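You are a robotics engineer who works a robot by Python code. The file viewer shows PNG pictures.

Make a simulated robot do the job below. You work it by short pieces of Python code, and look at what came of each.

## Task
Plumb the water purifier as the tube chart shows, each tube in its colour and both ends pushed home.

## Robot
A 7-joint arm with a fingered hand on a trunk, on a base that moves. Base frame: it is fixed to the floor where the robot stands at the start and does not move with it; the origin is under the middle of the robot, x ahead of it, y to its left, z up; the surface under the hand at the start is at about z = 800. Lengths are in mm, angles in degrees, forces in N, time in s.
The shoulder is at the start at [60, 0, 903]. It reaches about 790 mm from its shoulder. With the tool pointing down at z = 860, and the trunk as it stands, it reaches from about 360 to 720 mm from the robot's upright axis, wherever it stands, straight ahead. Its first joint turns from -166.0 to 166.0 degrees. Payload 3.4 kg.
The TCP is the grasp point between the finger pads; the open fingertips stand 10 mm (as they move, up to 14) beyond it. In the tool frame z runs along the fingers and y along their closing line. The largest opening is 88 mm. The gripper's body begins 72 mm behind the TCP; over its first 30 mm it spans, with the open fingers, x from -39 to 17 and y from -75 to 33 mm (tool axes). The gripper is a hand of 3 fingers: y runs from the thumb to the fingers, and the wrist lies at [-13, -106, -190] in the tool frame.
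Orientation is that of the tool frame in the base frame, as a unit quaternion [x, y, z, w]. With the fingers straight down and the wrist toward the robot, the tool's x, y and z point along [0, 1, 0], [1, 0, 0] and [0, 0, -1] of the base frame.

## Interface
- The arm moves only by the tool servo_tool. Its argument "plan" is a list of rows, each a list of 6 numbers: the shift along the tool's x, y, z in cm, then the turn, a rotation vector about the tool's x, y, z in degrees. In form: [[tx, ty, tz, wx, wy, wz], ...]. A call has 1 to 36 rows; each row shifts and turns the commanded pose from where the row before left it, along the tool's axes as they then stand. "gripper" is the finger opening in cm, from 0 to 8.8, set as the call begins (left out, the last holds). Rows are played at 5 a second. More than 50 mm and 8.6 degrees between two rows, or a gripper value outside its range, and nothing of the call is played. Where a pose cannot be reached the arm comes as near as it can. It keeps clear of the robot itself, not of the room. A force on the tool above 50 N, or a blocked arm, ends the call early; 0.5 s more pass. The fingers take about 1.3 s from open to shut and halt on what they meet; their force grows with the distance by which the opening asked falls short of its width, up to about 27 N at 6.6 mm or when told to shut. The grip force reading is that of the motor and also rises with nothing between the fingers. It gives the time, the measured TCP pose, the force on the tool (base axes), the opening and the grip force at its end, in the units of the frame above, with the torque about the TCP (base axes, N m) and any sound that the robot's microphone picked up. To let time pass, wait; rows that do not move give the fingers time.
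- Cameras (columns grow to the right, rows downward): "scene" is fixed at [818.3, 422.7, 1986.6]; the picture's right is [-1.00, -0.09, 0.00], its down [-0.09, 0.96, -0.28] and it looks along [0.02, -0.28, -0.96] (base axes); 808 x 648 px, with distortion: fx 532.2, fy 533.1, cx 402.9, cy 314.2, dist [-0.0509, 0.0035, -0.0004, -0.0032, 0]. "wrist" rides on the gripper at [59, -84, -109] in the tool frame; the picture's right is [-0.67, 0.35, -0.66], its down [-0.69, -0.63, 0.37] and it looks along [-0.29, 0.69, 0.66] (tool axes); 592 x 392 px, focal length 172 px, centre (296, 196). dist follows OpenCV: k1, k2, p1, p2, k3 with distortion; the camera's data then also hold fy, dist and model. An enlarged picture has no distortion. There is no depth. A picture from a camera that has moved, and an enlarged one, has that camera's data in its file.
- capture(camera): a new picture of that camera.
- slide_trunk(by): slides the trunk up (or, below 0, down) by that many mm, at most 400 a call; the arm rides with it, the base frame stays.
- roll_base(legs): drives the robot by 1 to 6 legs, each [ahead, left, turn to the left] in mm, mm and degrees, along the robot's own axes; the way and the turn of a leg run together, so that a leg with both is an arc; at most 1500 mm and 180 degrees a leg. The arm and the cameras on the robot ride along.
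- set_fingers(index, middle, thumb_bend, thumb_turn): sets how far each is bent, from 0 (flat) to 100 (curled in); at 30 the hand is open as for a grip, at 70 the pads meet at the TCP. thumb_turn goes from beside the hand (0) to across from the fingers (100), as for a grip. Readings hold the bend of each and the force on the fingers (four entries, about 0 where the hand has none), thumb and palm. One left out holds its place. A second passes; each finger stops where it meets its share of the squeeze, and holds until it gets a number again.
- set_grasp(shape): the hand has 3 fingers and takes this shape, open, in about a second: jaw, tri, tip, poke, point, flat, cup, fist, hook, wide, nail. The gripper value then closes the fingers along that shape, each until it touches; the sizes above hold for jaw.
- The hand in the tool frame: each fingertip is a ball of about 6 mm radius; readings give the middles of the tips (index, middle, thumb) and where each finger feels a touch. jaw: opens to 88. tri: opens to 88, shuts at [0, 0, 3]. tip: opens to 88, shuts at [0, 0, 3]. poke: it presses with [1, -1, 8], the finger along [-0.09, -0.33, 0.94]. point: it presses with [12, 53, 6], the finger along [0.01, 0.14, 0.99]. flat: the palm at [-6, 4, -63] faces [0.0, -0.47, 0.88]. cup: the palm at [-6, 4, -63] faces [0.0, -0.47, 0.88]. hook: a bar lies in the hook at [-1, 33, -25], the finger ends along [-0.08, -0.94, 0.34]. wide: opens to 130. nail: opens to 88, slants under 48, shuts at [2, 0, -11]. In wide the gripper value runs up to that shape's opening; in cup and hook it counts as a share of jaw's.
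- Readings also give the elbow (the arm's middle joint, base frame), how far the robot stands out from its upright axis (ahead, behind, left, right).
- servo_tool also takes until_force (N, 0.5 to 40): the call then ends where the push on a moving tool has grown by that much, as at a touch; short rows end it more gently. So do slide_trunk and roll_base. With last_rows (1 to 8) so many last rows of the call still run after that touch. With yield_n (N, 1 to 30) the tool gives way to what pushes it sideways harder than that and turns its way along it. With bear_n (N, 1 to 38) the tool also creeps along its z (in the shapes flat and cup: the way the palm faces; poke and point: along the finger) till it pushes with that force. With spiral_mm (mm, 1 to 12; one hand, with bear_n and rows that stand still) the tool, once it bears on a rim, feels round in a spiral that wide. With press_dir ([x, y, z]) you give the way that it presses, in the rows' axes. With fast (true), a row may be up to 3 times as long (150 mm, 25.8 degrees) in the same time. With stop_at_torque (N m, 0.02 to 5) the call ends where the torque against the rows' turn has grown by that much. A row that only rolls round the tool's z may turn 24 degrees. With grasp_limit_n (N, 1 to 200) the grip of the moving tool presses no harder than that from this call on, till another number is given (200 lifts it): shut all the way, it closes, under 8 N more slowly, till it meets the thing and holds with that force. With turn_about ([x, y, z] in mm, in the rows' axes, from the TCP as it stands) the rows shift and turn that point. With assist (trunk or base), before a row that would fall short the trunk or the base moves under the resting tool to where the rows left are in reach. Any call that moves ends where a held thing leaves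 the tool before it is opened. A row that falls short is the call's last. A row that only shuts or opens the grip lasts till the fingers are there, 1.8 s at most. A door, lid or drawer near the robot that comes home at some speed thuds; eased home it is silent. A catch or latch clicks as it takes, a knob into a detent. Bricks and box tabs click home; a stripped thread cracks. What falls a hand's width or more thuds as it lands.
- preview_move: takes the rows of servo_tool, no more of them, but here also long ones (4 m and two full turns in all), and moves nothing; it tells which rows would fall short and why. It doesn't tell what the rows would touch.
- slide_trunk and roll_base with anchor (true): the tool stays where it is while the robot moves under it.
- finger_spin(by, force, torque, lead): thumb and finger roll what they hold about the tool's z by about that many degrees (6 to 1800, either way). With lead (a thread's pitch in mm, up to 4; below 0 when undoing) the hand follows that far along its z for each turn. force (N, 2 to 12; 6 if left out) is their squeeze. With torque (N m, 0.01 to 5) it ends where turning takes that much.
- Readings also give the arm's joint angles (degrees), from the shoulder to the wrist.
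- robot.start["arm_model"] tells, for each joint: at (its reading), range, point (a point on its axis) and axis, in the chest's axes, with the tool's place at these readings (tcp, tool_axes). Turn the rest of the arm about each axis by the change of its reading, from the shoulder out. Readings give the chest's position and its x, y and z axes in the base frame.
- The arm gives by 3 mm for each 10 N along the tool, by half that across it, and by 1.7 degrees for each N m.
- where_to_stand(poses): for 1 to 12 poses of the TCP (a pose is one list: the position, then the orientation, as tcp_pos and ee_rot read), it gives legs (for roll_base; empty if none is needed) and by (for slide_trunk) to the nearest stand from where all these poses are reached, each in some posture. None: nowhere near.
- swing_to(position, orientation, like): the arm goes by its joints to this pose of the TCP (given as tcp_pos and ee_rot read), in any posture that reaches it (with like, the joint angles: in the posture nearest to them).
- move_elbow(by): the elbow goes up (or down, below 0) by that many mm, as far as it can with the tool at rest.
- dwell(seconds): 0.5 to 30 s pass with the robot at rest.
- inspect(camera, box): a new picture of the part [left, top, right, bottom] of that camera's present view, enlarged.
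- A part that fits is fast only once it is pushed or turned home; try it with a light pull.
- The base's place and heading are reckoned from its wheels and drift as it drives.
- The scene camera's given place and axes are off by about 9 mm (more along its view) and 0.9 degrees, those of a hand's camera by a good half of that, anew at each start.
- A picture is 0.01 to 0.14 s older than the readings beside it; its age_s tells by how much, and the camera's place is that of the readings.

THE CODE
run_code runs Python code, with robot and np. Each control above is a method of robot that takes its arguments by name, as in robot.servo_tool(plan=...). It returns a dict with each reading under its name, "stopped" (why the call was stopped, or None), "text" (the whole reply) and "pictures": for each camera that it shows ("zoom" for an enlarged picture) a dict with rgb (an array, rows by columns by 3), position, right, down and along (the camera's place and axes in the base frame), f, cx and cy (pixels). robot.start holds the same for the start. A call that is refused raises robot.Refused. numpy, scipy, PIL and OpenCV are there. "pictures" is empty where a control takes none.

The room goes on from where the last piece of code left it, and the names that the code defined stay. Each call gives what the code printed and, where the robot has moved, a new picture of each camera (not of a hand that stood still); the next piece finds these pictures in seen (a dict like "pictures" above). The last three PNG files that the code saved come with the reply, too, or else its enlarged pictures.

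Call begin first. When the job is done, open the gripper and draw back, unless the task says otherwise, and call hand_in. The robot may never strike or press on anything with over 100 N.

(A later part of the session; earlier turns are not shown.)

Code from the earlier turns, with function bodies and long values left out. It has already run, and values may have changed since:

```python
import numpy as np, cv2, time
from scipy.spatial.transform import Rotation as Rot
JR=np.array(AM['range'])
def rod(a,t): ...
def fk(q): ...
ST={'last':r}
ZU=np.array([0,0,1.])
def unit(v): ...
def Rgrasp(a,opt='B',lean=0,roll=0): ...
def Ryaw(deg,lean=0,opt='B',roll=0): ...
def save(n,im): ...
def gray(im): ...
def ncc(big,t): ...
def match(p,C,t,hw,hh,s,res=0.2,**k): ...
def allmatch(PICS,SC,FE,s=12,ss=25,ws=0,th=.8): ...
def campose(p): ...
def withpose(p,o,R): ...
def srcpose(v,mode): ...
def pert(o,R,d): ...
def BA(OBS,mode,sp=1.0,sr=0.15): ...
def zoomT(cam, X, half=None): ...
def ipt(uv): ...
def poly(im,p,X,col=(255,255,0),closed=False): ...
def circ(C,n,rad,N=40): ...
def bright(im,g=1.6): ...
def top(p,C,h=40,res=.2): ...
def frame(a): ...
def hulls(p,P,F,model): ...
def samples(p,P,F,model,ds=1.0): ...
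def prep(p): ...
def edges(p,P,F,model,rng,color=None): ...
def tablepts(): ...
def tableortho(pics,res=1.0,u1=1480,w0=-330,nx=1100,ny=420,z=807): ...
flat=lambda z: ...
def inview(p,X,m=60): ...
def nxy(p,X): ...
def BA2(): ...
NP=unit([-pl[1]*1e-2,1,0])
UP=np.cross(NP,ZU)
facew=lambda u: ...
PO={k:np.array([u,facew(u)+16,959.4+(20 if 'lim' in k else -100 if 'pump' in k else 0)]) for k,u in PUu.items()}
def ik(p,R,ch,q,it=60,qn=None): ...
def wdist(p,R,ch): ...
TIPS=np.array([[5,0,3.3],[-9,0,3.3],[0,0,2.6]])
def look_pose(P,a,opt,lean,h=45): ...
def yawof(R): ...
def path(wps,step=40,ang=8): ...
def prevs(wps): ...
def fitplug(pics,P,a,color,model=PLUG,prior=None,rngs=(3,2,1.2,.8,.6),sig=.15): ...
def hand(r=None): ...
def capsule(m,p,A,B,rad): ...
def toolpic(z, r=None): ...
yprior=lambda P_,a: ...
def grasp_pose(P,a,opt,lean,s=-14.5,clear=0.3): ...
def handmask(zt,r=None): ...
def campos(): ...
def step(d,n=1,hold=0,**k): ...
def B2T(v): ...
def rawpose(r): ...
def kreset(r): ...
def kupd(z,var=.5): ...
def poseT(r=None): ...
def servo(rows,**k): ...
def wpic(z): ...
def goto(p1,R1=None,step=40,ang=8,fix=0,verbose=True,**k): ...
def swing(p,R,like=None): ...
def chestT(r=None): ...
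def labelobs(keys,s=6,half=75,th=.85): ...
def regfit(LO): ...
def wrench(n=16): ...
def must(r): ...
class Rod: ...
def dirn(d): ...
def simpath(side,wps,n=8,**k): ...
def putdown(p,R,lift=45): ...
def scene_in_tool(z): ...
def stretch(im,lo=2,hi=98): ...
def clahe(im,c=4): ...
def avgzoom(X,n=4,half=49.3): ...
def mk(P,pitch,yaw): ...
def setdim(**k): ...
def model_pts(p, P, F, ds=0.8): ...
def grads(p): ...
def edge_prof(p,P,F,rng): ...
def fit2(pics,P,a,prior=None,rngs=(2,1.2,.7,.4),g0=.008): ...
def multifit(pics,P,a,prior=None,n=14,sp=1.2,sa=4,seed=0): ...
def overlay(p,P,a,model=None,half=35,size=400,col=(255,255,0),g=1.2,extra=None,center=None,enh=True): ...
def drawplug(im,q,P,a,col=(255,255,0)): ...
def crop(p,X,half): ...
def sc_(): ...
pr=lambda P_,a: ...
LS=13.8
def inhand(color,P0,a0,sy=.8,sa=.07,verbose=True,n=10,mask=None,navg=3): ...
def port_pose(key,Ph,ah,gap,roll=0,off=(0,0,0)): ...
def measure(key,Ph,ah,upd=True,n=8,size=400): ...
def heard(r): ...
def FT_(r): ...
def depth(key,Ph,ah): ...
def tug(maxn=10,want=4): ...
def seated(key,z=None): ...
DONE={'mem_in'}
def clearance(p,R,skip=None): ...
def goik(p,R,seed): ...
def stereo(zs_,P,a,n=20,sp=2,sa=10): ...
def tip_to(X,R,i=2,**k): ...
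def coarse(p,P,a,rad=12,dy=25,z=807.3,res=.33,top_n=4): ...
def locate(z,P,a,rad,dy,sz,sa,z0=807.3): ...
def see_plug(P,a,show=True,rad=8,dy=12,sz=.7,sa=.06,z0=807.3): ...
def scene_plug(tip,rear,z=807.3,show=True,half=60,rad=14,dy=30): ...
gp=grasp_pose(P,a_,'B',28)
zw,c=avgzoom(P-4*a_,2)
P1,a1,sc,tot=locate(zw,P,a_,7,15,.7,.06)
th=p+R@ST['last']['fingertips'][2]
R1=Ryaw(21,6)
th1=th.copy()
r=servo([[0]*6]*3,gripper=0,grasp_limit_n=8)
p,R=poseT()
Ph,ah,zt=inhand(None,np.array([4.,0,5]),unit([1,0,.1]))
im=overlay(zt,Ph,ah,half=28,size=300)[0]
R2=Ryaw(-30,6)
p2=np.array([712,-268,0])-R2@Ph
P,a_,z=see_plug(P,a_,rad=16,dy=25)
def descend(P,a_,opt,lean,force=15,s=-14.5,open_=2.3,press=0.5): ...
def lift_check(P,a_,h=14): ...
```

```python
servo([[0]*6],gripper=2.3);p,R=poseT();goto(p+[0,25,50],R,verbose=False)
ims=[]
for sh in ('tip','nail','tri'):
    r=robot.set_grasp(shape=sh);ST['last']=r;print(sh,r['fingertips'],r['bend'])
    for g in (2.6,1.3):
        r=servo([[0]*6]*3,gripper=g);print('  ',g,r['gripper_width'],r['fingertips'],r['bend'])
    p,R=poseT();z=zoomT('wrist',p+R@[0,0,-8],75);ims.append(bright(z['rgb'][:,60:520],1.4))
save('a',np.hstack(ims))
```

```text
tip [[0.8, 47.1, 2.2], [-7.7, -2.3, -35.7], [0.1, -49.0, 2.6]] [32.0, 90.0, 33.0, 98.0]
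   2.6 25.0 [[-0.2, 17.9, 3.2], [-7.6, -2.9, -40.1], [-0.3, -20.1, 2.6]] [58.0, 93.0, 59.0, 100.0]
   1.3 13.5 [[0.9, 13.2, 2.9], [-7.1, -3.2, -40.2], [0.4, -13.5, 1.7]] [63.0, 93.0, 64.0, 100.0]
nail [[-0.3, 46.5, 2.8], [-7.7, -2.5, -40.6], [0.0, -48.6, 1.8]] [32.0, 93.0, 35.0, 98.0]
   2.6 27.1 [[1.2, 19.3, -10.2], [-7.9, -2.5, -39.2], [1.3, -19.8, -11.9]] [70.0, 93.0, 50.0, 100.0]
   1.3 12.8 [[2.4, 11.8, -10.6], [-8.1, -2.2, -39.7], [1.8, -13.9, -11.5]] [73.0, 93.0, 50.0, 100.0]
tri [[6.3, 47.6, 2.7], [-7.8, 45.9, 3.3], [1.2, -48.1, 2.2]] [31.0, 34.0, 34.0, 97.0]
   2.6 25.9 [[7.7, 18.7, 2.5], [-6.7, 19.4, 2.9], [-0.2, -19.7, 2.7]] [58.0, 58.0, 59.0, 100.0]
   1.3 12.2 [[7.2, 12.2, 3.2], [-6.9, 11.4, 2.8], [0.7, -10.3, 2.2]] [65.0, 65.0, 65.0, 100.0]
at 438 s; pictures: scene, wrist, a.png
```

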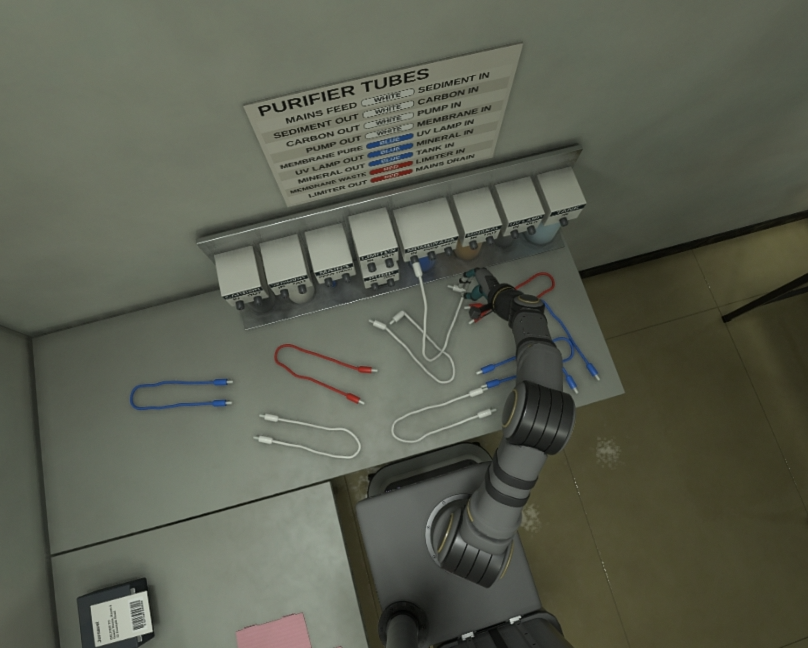

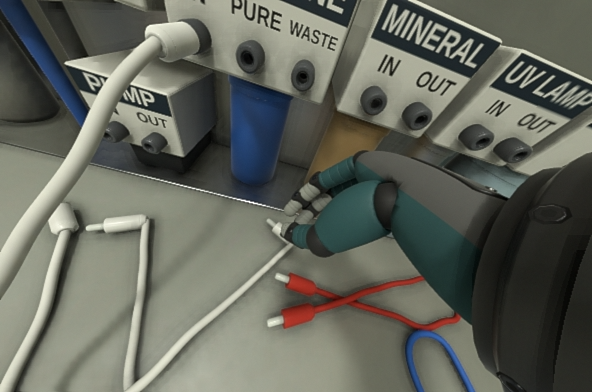

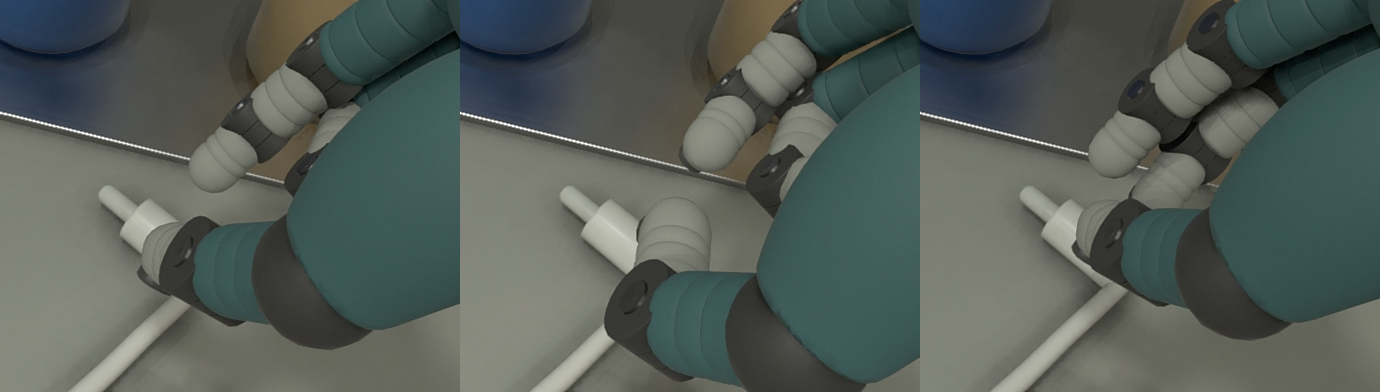

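```python
SHAPES=dict(jaw=np.array([[5,0,3.3],[-9,0,3.3],[0,0,2.6]]),tri=np.array([[7,0,3.],[-7,0,3.],[0,0,2.6]]),tip=np.array([[.3,0,3.1],[0,0,2.6]]))
def shape(sh,g=2.3):
    global TIPS
    ST['last']=robot.set_grasp(shape=sh);TIPS=SHAPES[sh];ST['shape']=sh;servo([[0]*6]*2,gripper=g)
def grasp_pose(P,a,opt,lean,s=-14.5,clear=0.3):
    a=unit([a[0],a[1],0]);R=Rgrasp(a,opt,lean)
    p=P+a*s-R@TIPS[:2].mean(0);p[2]=800+7.3+clear-(TIPS@R.T)[:,2].min()
    return p,R
def handmask(zt,r=None):
    r=r or ST['last'];m=np.zeros(zt['rgb'].shape[:2],'u1');I,M,T=map(np.array,r['fingertips'])
    for t in (I,M):capsule(m,zt,t+[0,-1,0],t+[0,0,-4],4.0)
    capsule(m,zt,T+[0,0,1],T+[0,-5,-10],6.8);capsule(m,zt,T+[0,-5,-10],T+[-3,-20,-35],9)
    g=zt['rgb'].astype(int);teal=(g[...,1]>g[...,0]*1.35)&(g[...,1]>g[...,2]*.85)&(g[...,1]>g[...,0]+6)
    m|=cv2.dilate(cv2.morphologyEx(teal.astype('u1'),cv2.MORPH_OPEN,np.ones((5,5))),np.ones((9,9)))
    zt['mask']=m;return zt
def inhand(color,P0,a0,sy=.8,sa=.08,verbose=True,n=10,navg=3):
    r=ST['last'];p,R=poseT();z,c=avgzoom(p+R@[9,0,5],navg);zt=handmask(toolpic(z))
    I,M,T=map(np.array,r['fingertips']);k={'jaw':.64,'tri':.5,'tip':1}[ST['shape']];y0=(k*I[1]+(1-k)*M[1]+T[1])/2
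    pr=lambda P_,a:[(P_[1]-a[1]*14-y0)/sy,a[1]/sa]
    Ph,ah,sc,tot,_=multifit([zt],P0,a0,pr,n=n)
    if sc<.62:Ph,ah,sc,tot,_=max([(Ph,ah,sc,tot,0),multifit([zt],P0,a0,pr,n=40,sp=2.2,sa=7,seed=1)],key=lambda o:o[2])
    ST['score']=sc
    if verbose:print('inhand P',Ph,'pitch %.1f yaw %.1f'%(np.degrees(np.arcsin(ah[2])),np.degrees(np.arcsin(ah[1]))),'tip',Ph+ah*LS,'y0 %.1f score %.2f/%d'%(y0,sc,tot))
    return Ph,ah,zt
def look_pose(P,a,opt,lean,h=45):
    p,R=grasp_pose(P,a,opt,lean);x=unit([R[0,0],R[1,0],0]);return p-x*(26+lean*.3 if opt=='B' else 35)+[0,0,h],R
shape('tip')
P=np.array([696.,-272,807.3]);a_=dirn(-40)
must(goto(*look_pose(P,a_,'B',32,h=40),fix=1,verbose=False))
P,a_,z=see_plug(P,a_,rad=14,dy=25)
if ST['score']>.6:
    descend(P,a_,'B',32,force=14,s=-15.5)
    Ph,ah=lift_check(P,unit([a_[0],a_[1],0]));hand()
```

```text
plug [ 692.11 -276.36  808.95] yaw -31.4 pitch -0.6 score 0.80/141 moved [-3.89 -4.36  1.65]
down at [-0.57  0.37  1.17] [0.0, 0.0, 0.0, 0.1, 1.2, 0.0] [None, None, [-5.1, -18.6, 10.1]]
w 11.9 ff 6.2 [5.0, 0.0, 0.1, 0.0, 5.3, 0.0] tips [[-0.1, 11.3, 3.7], [-6.8, -3.0, -46.1], [-0.2, -11.5, 1.3]] touch [[-0.5, 6.8, 3.4], None, [0.1, -7.5, 2.8]] F [-0.04  0.45  2.  ] stop None []
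inhand P [12.69 -1.18 11.99] pitch 32.6 yaw -3.0 tip [24.3  -1.9  19.42] y0 -0.1 score 0.86/101
w 11.7 ff 6.4 [4.8, 0.0, 0.1, 0.0, 4.8, 0.0] tips [[-0.1, 11.3, 3.7], [-7.4, -3.2, -49.3], [-0.2, -11.5, 1.3]] touch [[0.5, 6.9, 4.4], None, [-1.1, -6.6, 2.8]] F [0.07 0.19 0.4 ] stop None []
at 449 s; pictures: scene, wrist, look.png, ih.png
```

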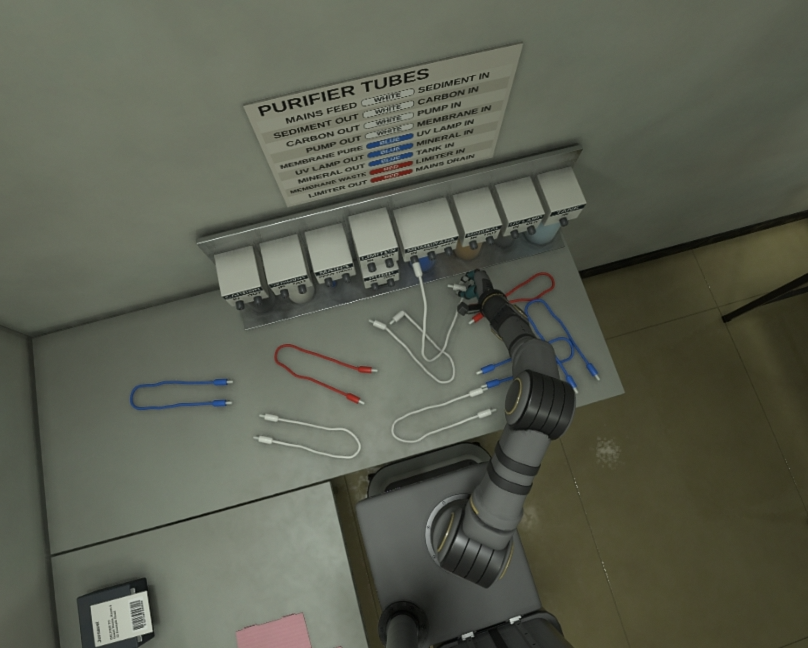

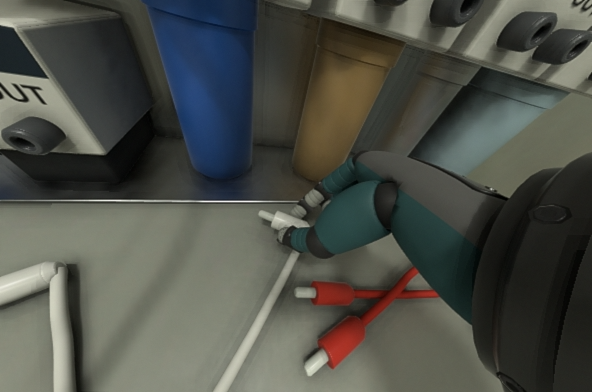

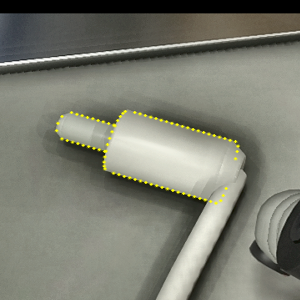

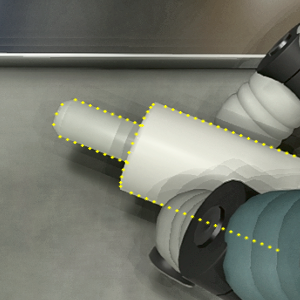

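```python
r=servo([[0]*6]*4,gripper=0,grasp_limit_n=13);hand()
Ph,ah,zt=inhand(None,Ph,ah,n=4)
wps=[([690,-235,870],Ryaw(-40,32)),([710,-205,985],Ryaw(-60,32)),([845,-205,985],Ryaw(-85,32)),port_pose('pump_out',Ph,ah,55,off=(8,0,10))]
print(prevs(wps+[port_pose('pump_out',Ph,ah,-16)]),[clearance(*w_)[0] for w_ in wps],clearance(*port_pose('pump_out',Ph,ah,-17),'pump_out'))
for w_ in wps[:2]:
    must(goto(*w_,step=10,ang=4,verbose=False));Ph,ah,zt=inhand(None,Ph,ah,n=5,navg=1)
hand();save('ih',overlay(zt,Ph,ah,half=24,size=300)[0])
```

```text
w 11.7 ff 5.9 [4.8, 0.1, 0.1, 0.0, 4.9, 0.0] tips [[-0.1, 11.3, 3.7], [-7.4, -3.2, -49.3], [-0.2, -11.5, 1.3]] touch [[-0.2, 6.3, 4.9], None, [-0.6, -7.3, 3.0]] F [0.76 0.03 0.6 ] stop None []
inhand P [12.69 -1.18 12.  ] pitch 32.6 yaw -3.0 tip [24.29 -1.89 19.43] y0 -0.1 score 0.86/101
every row is in reach [(57.2, 'min_in', 4), (83.3, 'waste', 0), (71.0, 'mem_in', 0), (66.6, 'table', 1)] [(13.0, 'drain', 17), (13.3, 'pump_in', 6), (22.0, 'pump_in', 7)]
inhand P [13.42 -0.63 11.85] pitch 31.8 yaw -0.4 tip [25.15 -0.71 19.12] y0 -0.1 score 0.85/97
inhand P [13.34 -1.08 11.42] pitch 31.8 yaw -1.0 tip [25.07 -1.32 18.69] y0 -0.1 score 0.90/98
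w 11.6 ff 5.7 [4.6, 0.0, 0.1, 0.0, 4.4, 0.0] tips [[-0.1, 11.3, 3.7], [-6.9, -2.2, -50.6], [0.9, -11.6, 2.1]] touch [[0.1, 6.6, 4.4], None, [0.8, -6.6, 2.8]] F [-0.04 -0.09  0.3 ] stop None []
at 455 s; pictures: scene, wrist, ih.png
```

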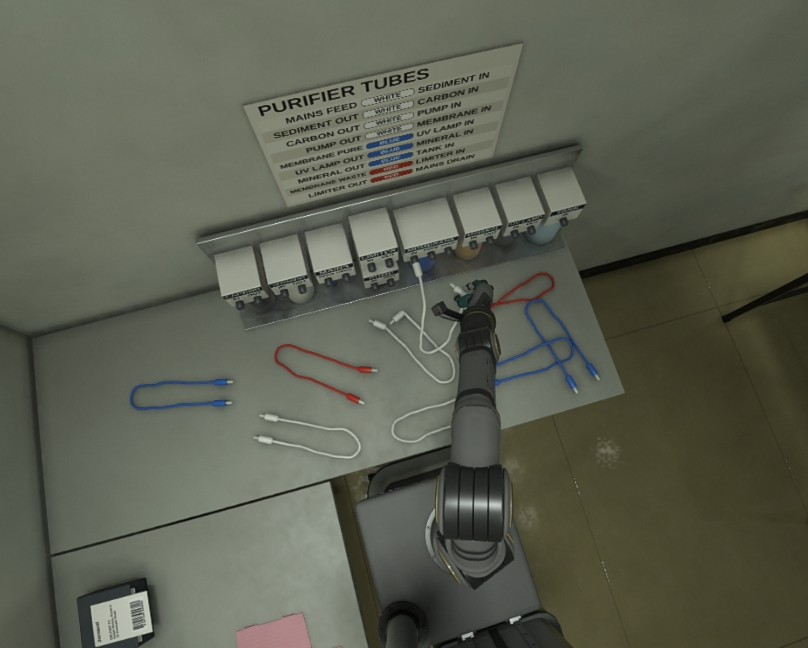

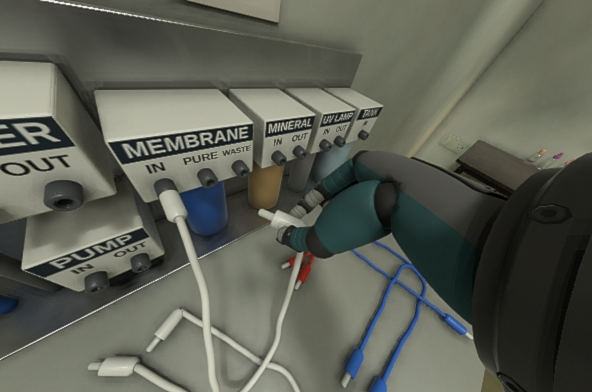

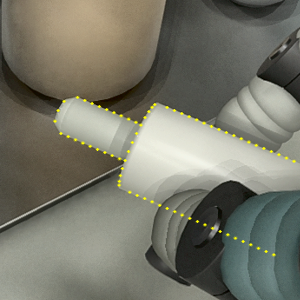

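```python
must(goto(*wps[2],step=10,ang=4,verbose=False));Ph,ah,zt=inhand(None,Ph,ah,n=5,navg=1)
must(goto(*port_pose('pump_out',Ph,ah,55,off=(8,0,10)),step=10,ang=4,verbose=False))
must(goto(*port_pose('pump_out',Ph,ah,30),step=8,ang=4,fix=1))
Ph,ah,ims=measure('pump_out',Ph,ah);save('a',np.hstack(ims));print(clearance(*port_pose('pump_out',Ph,ah,-17),'pump_out'))
```

```text
inhand P [12.89 -0.03 12.86] pitch 31.3 yaw -0.7 tip [24.68 -0.21 20.03] y0 -0.1 score 0.83/97
goto [ 835.99 -240.87  863.71] err [0.03 0.17 0.01] 0.1 deg stop None F [ 0.54  0.01 -0.7 ] q [-48.6, 50.3, -40.0, 106.9, 140.6, -26.4, -19.5] elb [ 993.   87. 1236.]
inhand P [12.22 -1.39 11.95] pitch 34.5 yaw -1.4 tip [23.59 -1.72 19.77] y0 -0.4 score 0.80/97
port fit [ 0.83 -1.14  0.07] (41, 62) | tip-port u 0.6 gap 32.2 z -0.2 axis off u 0.7 z -3.1 deg
[(13.9, 'pump_in', 6), (16.8, 'drain', 17), (22.5, 'block815', 0)]
at 464 s; pictures: scene, wrist, a.png
```

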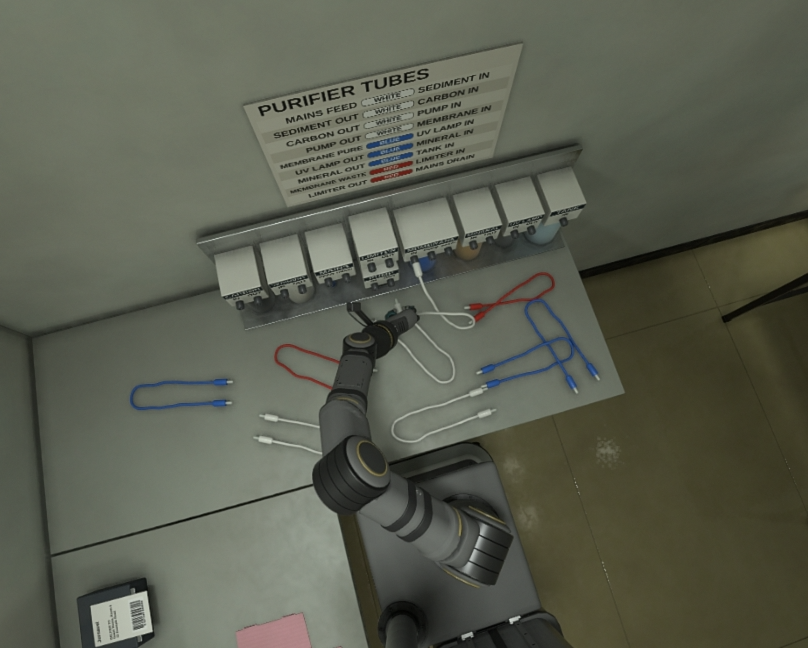

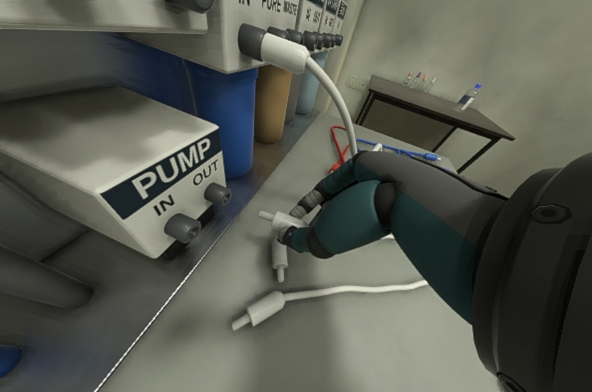

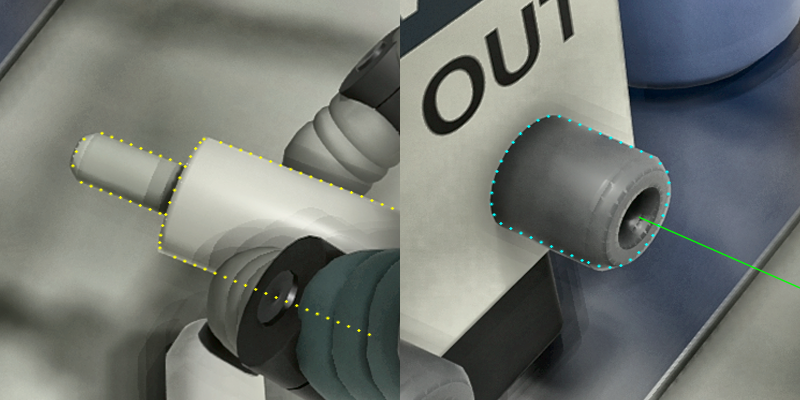

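```python
def feed(key,Ph,ah,d0,dmax,fmax,ds=1.5):
    d=d0;snap=False;log=[]
    while d<dmax:
        r=step(-NP*ds,1,3,until_force=10);d+=ds;f=FT_(r);snap|=bool(heard(r))
        log.append('%.1f:%s%s'%(d,np.round(f,1),heard(r) or ''))
        if r['stopped'] and 'as was asked' not in r['stopped']:log.append(r['stopped']);break
        if snap or f[1]>fmax or (d<3.2 and f[1]>3.5):break
    print(' '.join(log));return d,snap,f
must(goto(*port_pose('pump_out',Ph,ah,4),step=5,ang=3,fix=1,verbose=False))
Ph,ah,ims=measure('pump_out',Ph,ah)
if ST['score']>.65:
    must(goto(*port_pose('pump_out',Ph,ah,2),step=2,ang=2,verbose=False))
    d,snap,f=feed('pump_out',Ph,ah,-2,10,6);hand()
    p,R=poseT();z=avgzoom(PO['pump_out']+NP*8,2)[0];ims.append(overlay(z,p+R@Ph,R@ah,half=27,center=PO['pump_out']+NP*7)[0])
save('a',np.hstack(ims))
```

```text
inhand P [12.18 -1.71 11.88] pitch 34.8 yaw -2.4 tip [23.49 -2.3  19.76] y0 -0.4 score 0.82/97
port fit [ 0.21 -0.73  0.12] (55, 57) | tip-port u 0.1 gap 4.3 z -0.4 axis off u 0.7 z -0.2 deg
-0.5:[-0.1  0.1  0.1] 1.0:[-0.   0.3  0.2] 2.5:[0.2 0.6 0.3] 4.0:[-0.6  2.7  0.3] 5.5:[-1.1  4.4  0.2] 7.0:[-0.6  6.8  0.5]
w 11.0 ff 13.1 [12.0, 0.1, 0.0, 0.0, 11.8, 0.0] tips [[1.4, 10.5, 3.6], [-6.9, -2.2, -50.6], [-0.5, -9.8, 1.5]] touch [[1.1, 8.2, 4.2], None, [0.3, -5.6, 3.8]] F [-1.74  8.28  0.2 ] stop None []
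at 474 s; pictures: scene, wrist, a.png
```

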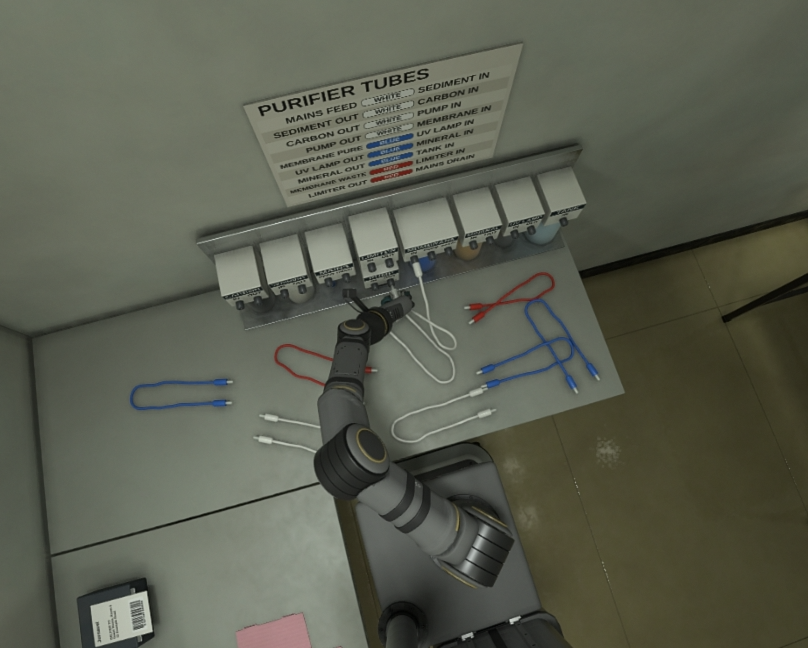

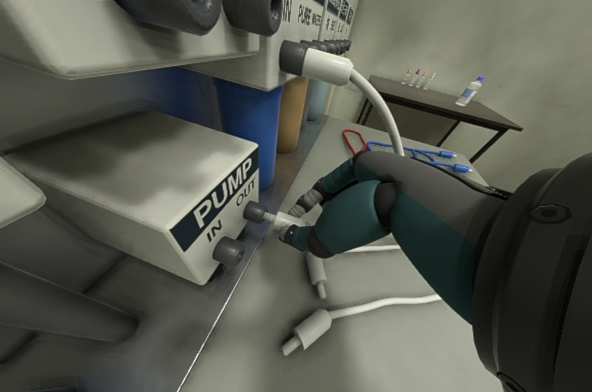

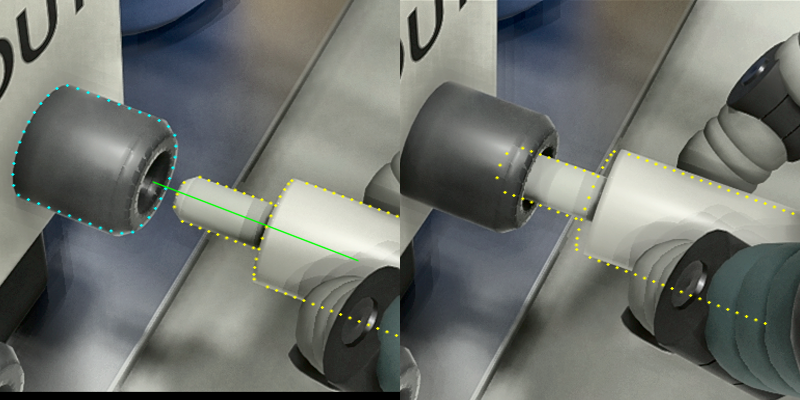

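```python
r=servo([[0]*6]*2,gripper=0,grasp_limit_n=20);hand()
d,snap,f=feed('pump_out',Ph,ah,d,19,17,ds=1.2);hand()
p,R=poseT();z=avgzoom(PO['pump_out']+NP*8,2)[0];save('a',overlay(z,p+R@Ph,R@ah,half=27,center=PO['pump_out']+NP*7)[0])
```

```text
w 9.4 ff 20.1 [17.4, 0.1, 0.0, 0.0, 18.3, 0.0] tips [[0.2, 9.5, 3.6], [-6.9, -2.2, -50.6], [-0.5, -9.8, 1.5]] touch [[0.4, 7.1, 2.6], None, [0.7, -7.0, 3.5]] F [0.03 4.81 1.  ] stop None []
8.2:[0.3 5.2 1.3] 9.4:[0.9 5.4 0.4] 10.6:[0.9 6.3 0.8] 11.8:[0.7 9.6 1.1] 13.0:[ 1.2 11.3  1.8] 14.2:[ 0.8 12.   2. ] 15.4:[ 1.7 14.2  2.1] 16.6:[ 1.4 14.8  3. ] 17.8:[ 2.1 16.9  3.7] 19.0:[ 1.9 15.9  5.1] 20.2:[ 1.8 16.3  4.7]
w 8.8 ff 19.9 [18.8, 0.0, 0.0, 0.0, 21.8, 0.0] tips [[0.2, 9.5, 3.6], [-6.9, -2.2, -50.6], [-2.6, -9.1, 2.0]] touch [[0.3, 8.7, 3.2], None, [-3.6, -6.0, 1.5]] F [ 1.57 16.86  5.  ] stop None []
at 485 s; pictures: scene, wrist, a.png
```

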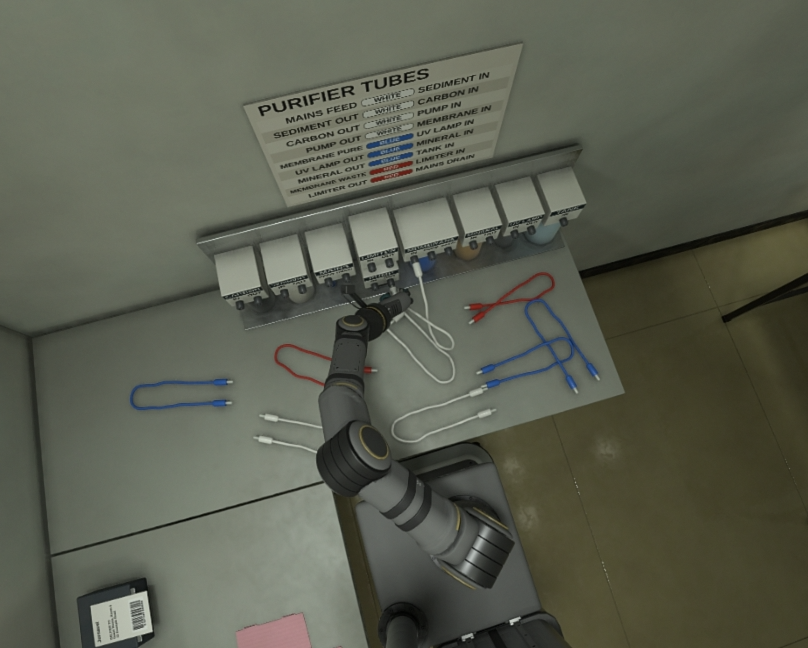

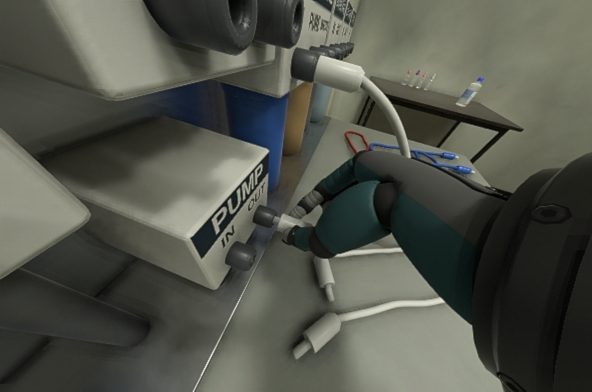

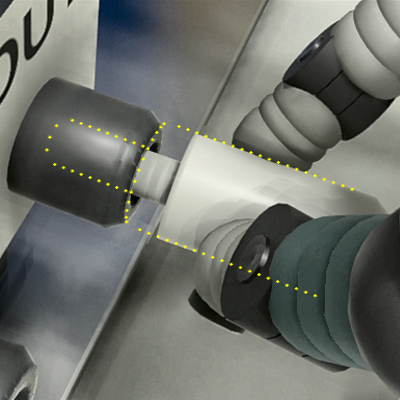

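```python
print(wrench(4),B2T(ST['last']['wrist_torque']))
def feed(key,d0,dmax,fmax,ds=1.5,gain=.3):
    d=d0;snap=False;log=[];f=FT_(ST['last']) if d0>3 else np.zeros(3);lat=np.zeros(2)
    while d<dmax:
        fl=f[[0,2]];n=np.linalg.norm(fl);c=fl*max(0,n-.7)/max(n,1e-6)*gain;c*=min(1,1/max(np.linalg.norm(c),1e-6));lat+=c
        a=ds if n<2.5 else ds*.25
        r=step(-NP*a+UP*c[0]+ZU*c[1],1,3,until_force=10);d+=a;f=FT_(r);snap|=bool(heard(r))
        log.append('%.1f:%s%s'%(d,np.round(f,1),heard(r) or ''))
        if r['stopped'] and 'as was asked' not in r['stopped']:log.append(r['stopped']);break
        if snap or f[1]>fmax or (d<3.2 and f[1]>3.5) or len(log)>22:break
    print(' '.join(log),'lat',lat);return d,snap,f
r=step(NP*2.5,1,3);d-=2.5;print(FT_(r))
d,snap,f=feed('pump_out',d,22,18,ds=1.0);hand()
p,R=poseT();z=avgzoom(PO['pump_out']+NP*8,2)[0];save('a',overlay(z,p+R@Ph,R@ah,half=27,center=PO['pump_out']+NP*7)[0])
```

```text
(array([-10.81,  -1.07, -13.07]), array([ -5.21, -47.71,  20.22]), array([ 8.29, 17.85, 12.25])) [ 0.06 -0.   -0.03]
[ 1.95 14.17  2.55]
17.9:[ 1.7 14.6  2.1] 18.2:[ 1.2 13.2  0.9] 19.2:[ 1.  10.   1.1]['heard: snap'] lat [1.02 1.2 ]
w 9.0 ff 20.4 [18.2, 0.0, 0.0, 0.0, 18.9, 0.0] tips [[0.5, 10.4, 2.8], [-6.9, -2.2, -50.6], [-0.3, -9.9, 1.8]] touch [[-0.9, 7.3, 3.4], None, [-0.3, -6.7, 3.0]] F [ 1.67 10.18  1.8 ] stop None ['heard: snap']
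at 491 s; pictures: scene, wrist, a.png
```

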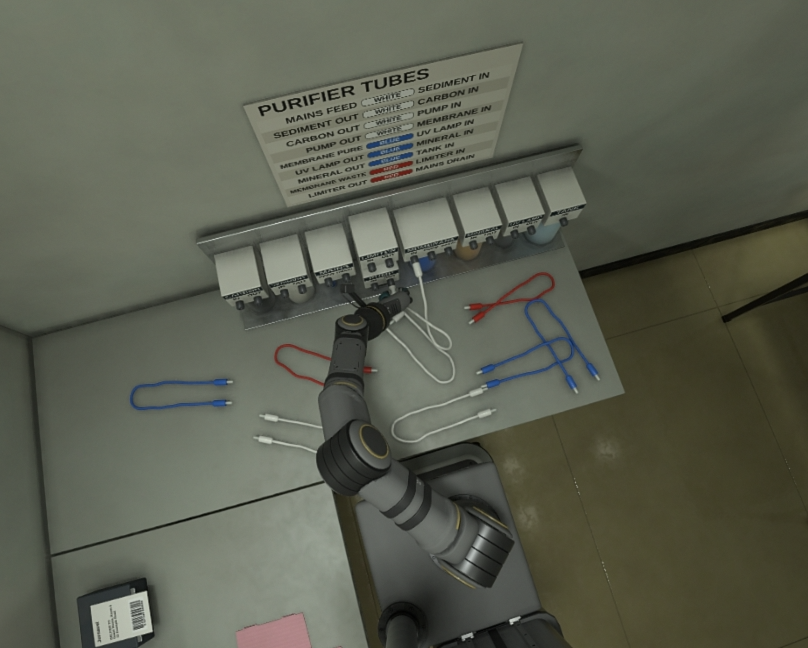

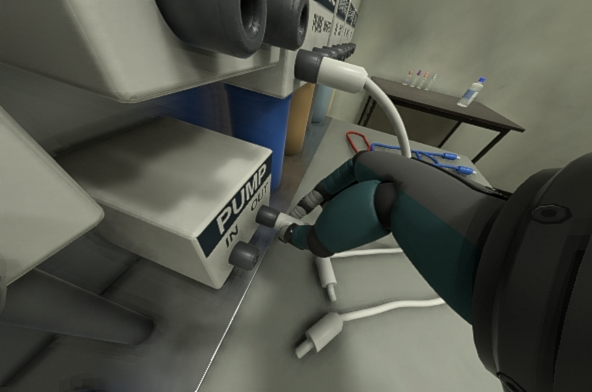

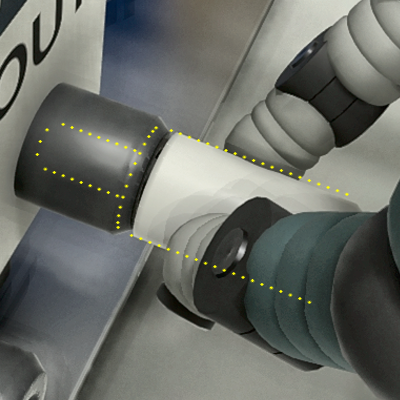

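```python
def finish(key,extra=2,retreat=True):
    log=[]
    for i in range(extra):
        r=step(-NP*1.0,1,3,until_force=8);f=FT_(r);log.append(round(f[1],1))
        if f[1]>14:break
    r=step(NP*max(0,f[1])*.42,2,3);f=FT_(r);log.append('|');log.append(round(f[1],1))
    for i in range(7):
        r=step(NP*1.2,1,3);f=FT_(r);log.append(round(f[1],1))
        if f[1]<-4:break
    ok=f[1]<-4;r=step(-NP*(abs(f[1])*.42+1.5),2,3);log.append('|');log.append(round(FT_(r)[1],1))
    print('press/pull',[float(x) if x!='|' else x for x in log],'FAST' if ok else 'NOT CONFIRMED',heard(r))
    if ok:
        DONE.add(key);r=servo([[0]*6]*2,gripper=2.1)
        if retreat:
            p,R=poseT();up=unit(-R[:,2]+NP*.2)
            must(goto(p+up*32,R,step=8,verbose=False));must(goto(p+up*32+NP*70+[0,0,35],R,step=20,verbose=False))
    return ok
finish('pump_out')
must(goto([960,-130,1000],Ryaw(-70,20)))
zs=zoomT('scene',[800,-230,850],68);zw=zoomT('wrist',PO['pump_out']+NP*10)
save('a',np.hstack([bright(cv2.resize(zs['rgb'],(489,392)),1.3),bright(zw['rgb'],1.3)]))
```

```text
press/pull [10.3, 11.1, '|', 4.4, 0.5, -2.3, -3.4, -7.0, '|', 0.4] FAST []
goto [ 960.84 -134.23  999.68] err [ 0.84 -4.23 -0.32] 0.3 deg stop None F [-0.23 -0.88 -0.1 ] q [-71.0, 9.4, -38.2, 121.8, 134.4, -52.4, -39.9] elb [ 904.  204. 1347.]
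at 505 s; pictures: scene, wrist, a.png
```

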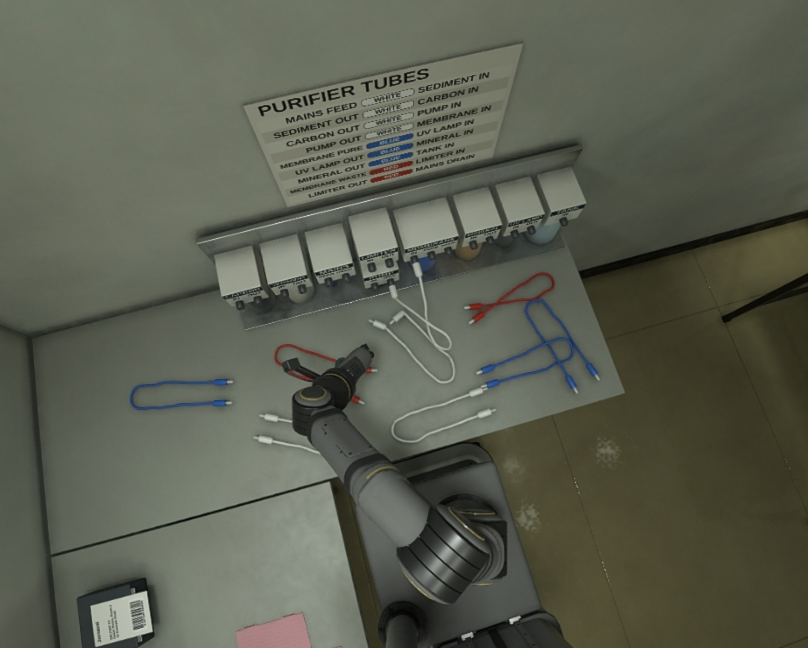

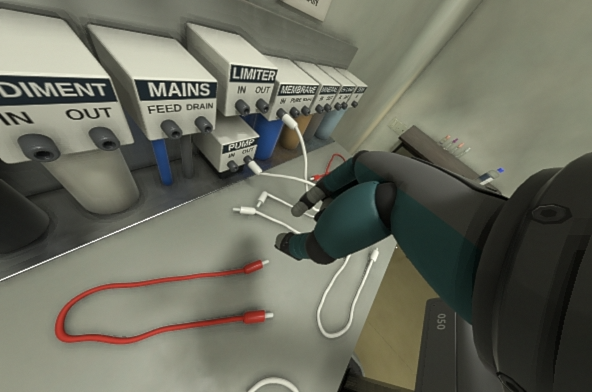

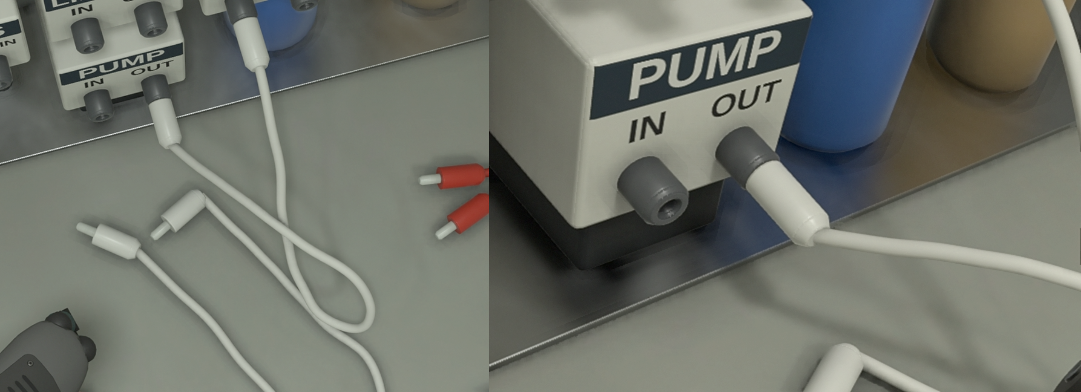

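```python
def grasp_pose(P,a,opt,lean,s=-14.5,clear=0.3):
    a=unit([a[0],a[1],0]);R=Rgrasp(a,opt,lean)
    dz=(TIPS[-1]@R.T)[2]-(TIPS[:-1]@R.T)[:,2].min();th=np.clip(np.degrees(dz/34)*.8,0,5)
    R=rod(a if opt=='B' else -a,-np.radians(th))@R
    T_=TIPS.copy();T_[:-1,1]=17.5;T_[-1,1]=-17.5
    p=P+a*s-R@TIPS[:2].mean(0);p[2]=800+7.3+clear-(T_@R.T)[:,2].min()
    return p,R
shape('tri')
P,a_,zs=scene_plug((370,319),(387,328))
lp=look_pose(P,a_,'B',17);gp=grasp_pose(P,a_,'B',17);print(clearance(*lp),clearance(*gp))
Px,ax=mk([14,0,8.3],17,0)
for ro in (-20,-30):print(ro,wdist(*port_pose('carbon_out',Px,ax,-18,ro),chestT()),clearance(*port_pose('carbon_out',Px,ax,-18,ro),'carbon_out'))
r=robot.slide_trunk(by=ST['last']['trunk travel left (down, up)'][1]-4);kreset(r)
goik(lp[0]+[10,50,70],lp[1],[-20,20,0,115,-30,30,70])
print(prevs([lp,gp,([1000,-220,930],Ryaw(-60,35)),port_pose('carbon_out',Px,ax,40,-30),port_pose('carbon_out',Px,ax,-20,-30)]))
must(goto(*lp,fix=1));P,a_,z=see_plug(P,a_)
```

```text
scene plug [ 895.65 -244.73  807.26] yaw -41 score 0.66
[(30.7, 'pump_out', 2), (31.5, 'pump_out', 0), (38.2, 'pump_out', 3)] [(9.5, 'table', 1), (10.0, 'table', 6), (13.6, 'table', 0)]
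-20 570.6377690347292 [(16.1, 'sed_in', 2), (17.2, 'block1099', 0), (17.2, 'carbon_in', 6)]
-30 551.4466732290791 [(10.5, 'sed_in', 2), (17.2, 'block1099', 0), (20.6, 'carbon_in', 6)]
ik [ -29.   16.  -20.  136. -117.   19.  171.] 0.8126607247862512
swing [ 869.91 -164.63  926.94] None [-29.1, 16.6, -19.5, 135.9, -117.4, 19.1, 171.8] elb [ 885.  149. 1352.]
every row is in reach
goto [ 860.14 -214.55  856.6 ] err [-0.18 -0.01  0.1 ] 0.3 deg stop None F [1.08 0.01 0.4 ] q [6.8, 37.1, 14.0, 121.9, -128.5, 30.8, 171.8] elb [ 832.   62. 1298.]
plug [ 896.96 -244.63  809.56] yaw -41.7 pitch -2.0 score 0.82/141 moved [1.3 0.1 2.3]
at 516 s; pictures: scene, wrist, sp.png, look.png
```

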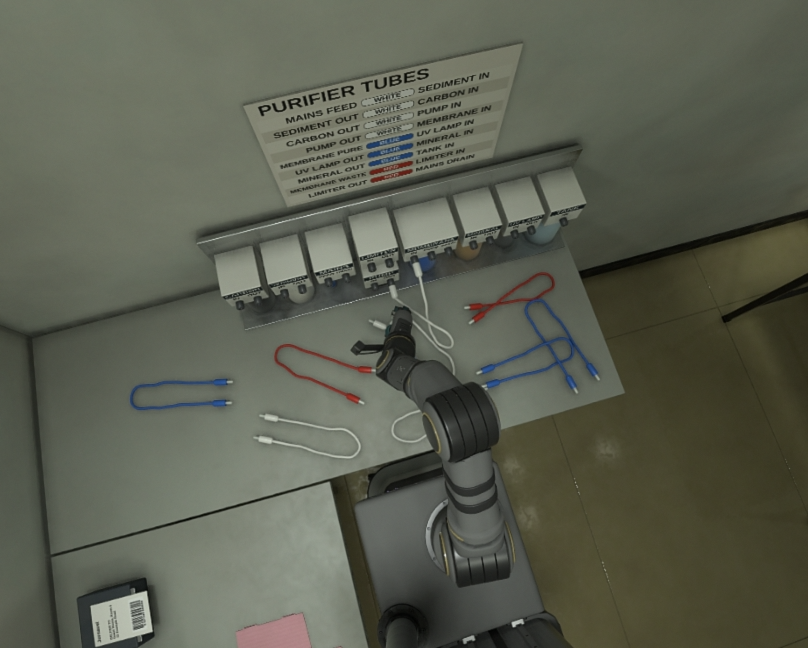

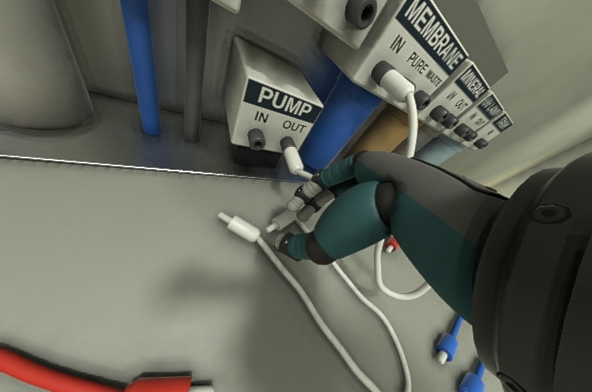

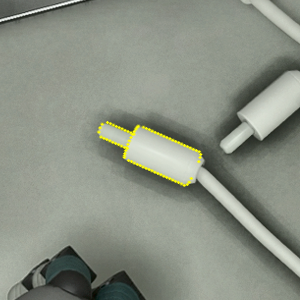

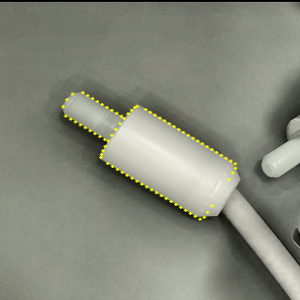

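```python
setdim(rb=7.35);ZP=808.0
QC=np.array([0,25,0,100,0,0,0.])
def ikn(p,R,ch,q,it=40):
    c,Rc=ch;pt=Rc.T@(p-c);Rt=Rc.T@R;q=np.array(q,float);half=(JR[:,1]-JR[:,0])/2;mid=JR.mean(1)
    for i in range(it):
        pf,Rf,P_,A=fk(q);e=np.r_[pt-pf,200*Rot.from_matrix(Rt@Rf.T).as_rotvec()]
        J=np.vstack([np.cross(A,pf-P_).T,200*A.T]);Jp=J.T@np.linalg.inv(J@J.T+100*np.eye(6))
        x=(q-mid)/half;g=-x**5*12-np.array([0,0,q[2]*.03,0,0,0,0]);dq=np.degrees(Jp@e)+((np.eye(7)-Jp@J)@g if i<it-5 else 0)
        q=np.clip(q+dq*min(1,15/np.abs(dq).max()),JR[:,0],JR[:,1])
        if it>30 and i>it-4 and np.linalg.norm(e)<.2:break
    return q,np.linalg.norm(e)
def margin(q):return np.min(np.minimum(q-JR[:,0],JR[:,1]-q)[[0,1,2,4,5,6]])
def best_posture(wps):
    ch=chestT();out=[]
    for j5 in (-110,-50,0,50,110):
        for j6 in (-45,45):
            for j7 in (-90,0,90):
                q0_,e=ikn(wps[0][0],wps[0][1],ch,[0,25,0,110,j5,j6,j7])
                if e>1 or any(np.abs(q0_-o[1]).max()<25 for o in out):continue
                q=q0_.copy();m=margin(q);err=0
                for (pa,Ra),(pb,Rb) in zip(wps[:-1],wps[1:]):
                    rv=Rot.from_matrix(Ra.T@Rb).as_rotvec();n=int(max(1,np.linalg.norm(np.array(pb)-pa)/40,np.degrees(np.linalg.norm(rv))/10))
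                    for t in np.linspace(0,1,n+1)[1:]:
                        q,e=ikn(np.array(pa)*(1-t)+np.array(pb)*t,Ra@Rot.from_rotvec(rv*t).as_matrix(),ch,q,9);m=min(m,margin(q));err=max(err,e)
                out.append((min(m,45)-err*3-abs(q0_[2])*.1,q0_,m,err,q))
    out.sort(key=lambda o:-o[0]);o=out[0];print('posture',o[1].round(),'margin %.0f err %.1f'%(o[2],o[3]),'end',o[4].round());return o[1]
def start_at(wps):
    wps=[(np.array(p,float),R) for p,R in wps];q=best_posture(wps);swing(*wps[0],q);t=prevs(wps[1:]);print(t);return t.startswith('every')
def see_plug(P,a,show=True,rad=8,dy=12,sz=.3,sa=.06,z0=None):
    z,c=avgzoom(P-8*a,2,55);P1,a1,sc,tot=locate(z,P,a,rad,dy,sz,sa,z0 or ZP)
    print('plug',P1,'yaw %.1f pitch %.1f'%(np.degrees(np.arctan2(a1[1],a1[0])),np.degrees(a1[2])),'score %.2f/%d'%(sc,tot),'moved',P1-P)
    if show:save('look',overlay(z,P1,a1,size=260)[0])
    ST['score']=sc;return P1,a1,z
must(goto(lp[0]+[30,60,80],lp[1],verbose=False))
start_at([(lp[0]+[30,60,80],lp[1]),lp,gp,([1000,-220,930],Ryaw(-60,35)),port_pose('carbon_out',Px,ax,40,-30),port_pose('carbon_out',Px,ax,-20,-30)])
must(goto(*lp,fix=1));P,a_,z=see_plug(P,a_,show=False)
descend(P,a_,'B',17,s=-15)
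Ph,ah=lift_check(P,unit([a_[0],a_[1],0]));hand()
```

```text
posture [-81.  35. -70. 137. -32.  -5. 105.] margin 46 err 0.0 end [-47.  65. -43.  47.  27.  69. 121.]
swing [ 889.96 -154.89  936.94] None [-81.6, 34.2, -70.1, 137.1, -31.2, -4.0, 103.4] elb [ 995.  190. 1322.]
every row is in reach
goto [ 860.52 -214.84  857.04] err [ 0.2  -0.3   0.53] 0.4 deg stop None F [-0.33 -0.3   0.1 ] q [-55.7, 54.3, -51.9, 121.9, -26.6, -16.0, 105.3] elb [1013.  100. 1250.]
plug [ 896.67 -244.65  808.55] yaw -41.0 pitch -1.2 score 0.89/131 moved [-0.28 -0.02 -1.02]
down at [-0.14  0.18  0.91] [0.0, 1.2, 0.0, 0.0, 0.1, 0.1] [None, [-11.4, 15.8, 9.5], None]
w 10.5 ff 14.6 [6.3, 6.5, 0.0, 0.0, 12.3, 0.0] tips [[6.6, 10.2, 3.4], [-7.1, 10.7, 2.4], [0.9, -10.9, 2.6]] touch [[6.6, 7.1, 4.2], [-7.5, 6.6, 2.4], [0.0, -7.5, 2.9]] F [ 0.38 -0.68  1.7 ] stop None []
inhand P [14.28  0.11  9.93] pitch 21.0 yaw 4.9 tip [27.1   1.3  14.88] y0 -0.4 score 0.92/92
w 10.2 ff 15.1 [5.4, 6.3, 0.1, 0.1, 11.5, 0.1] tips [[6.6, 10.2, 3.4], [-7.1, 10.1, 3.4], [0.9, -10.9, 2.6]] touch [[5.2, 6.5, 5.2], [-7.1, 6.8, 2.6], [-0.3, -7.4, 4.1]] F [-0.24 -0.34 -0.1 ] stop None []
at 529 s; pictures: scene, wrist, ih.png
```

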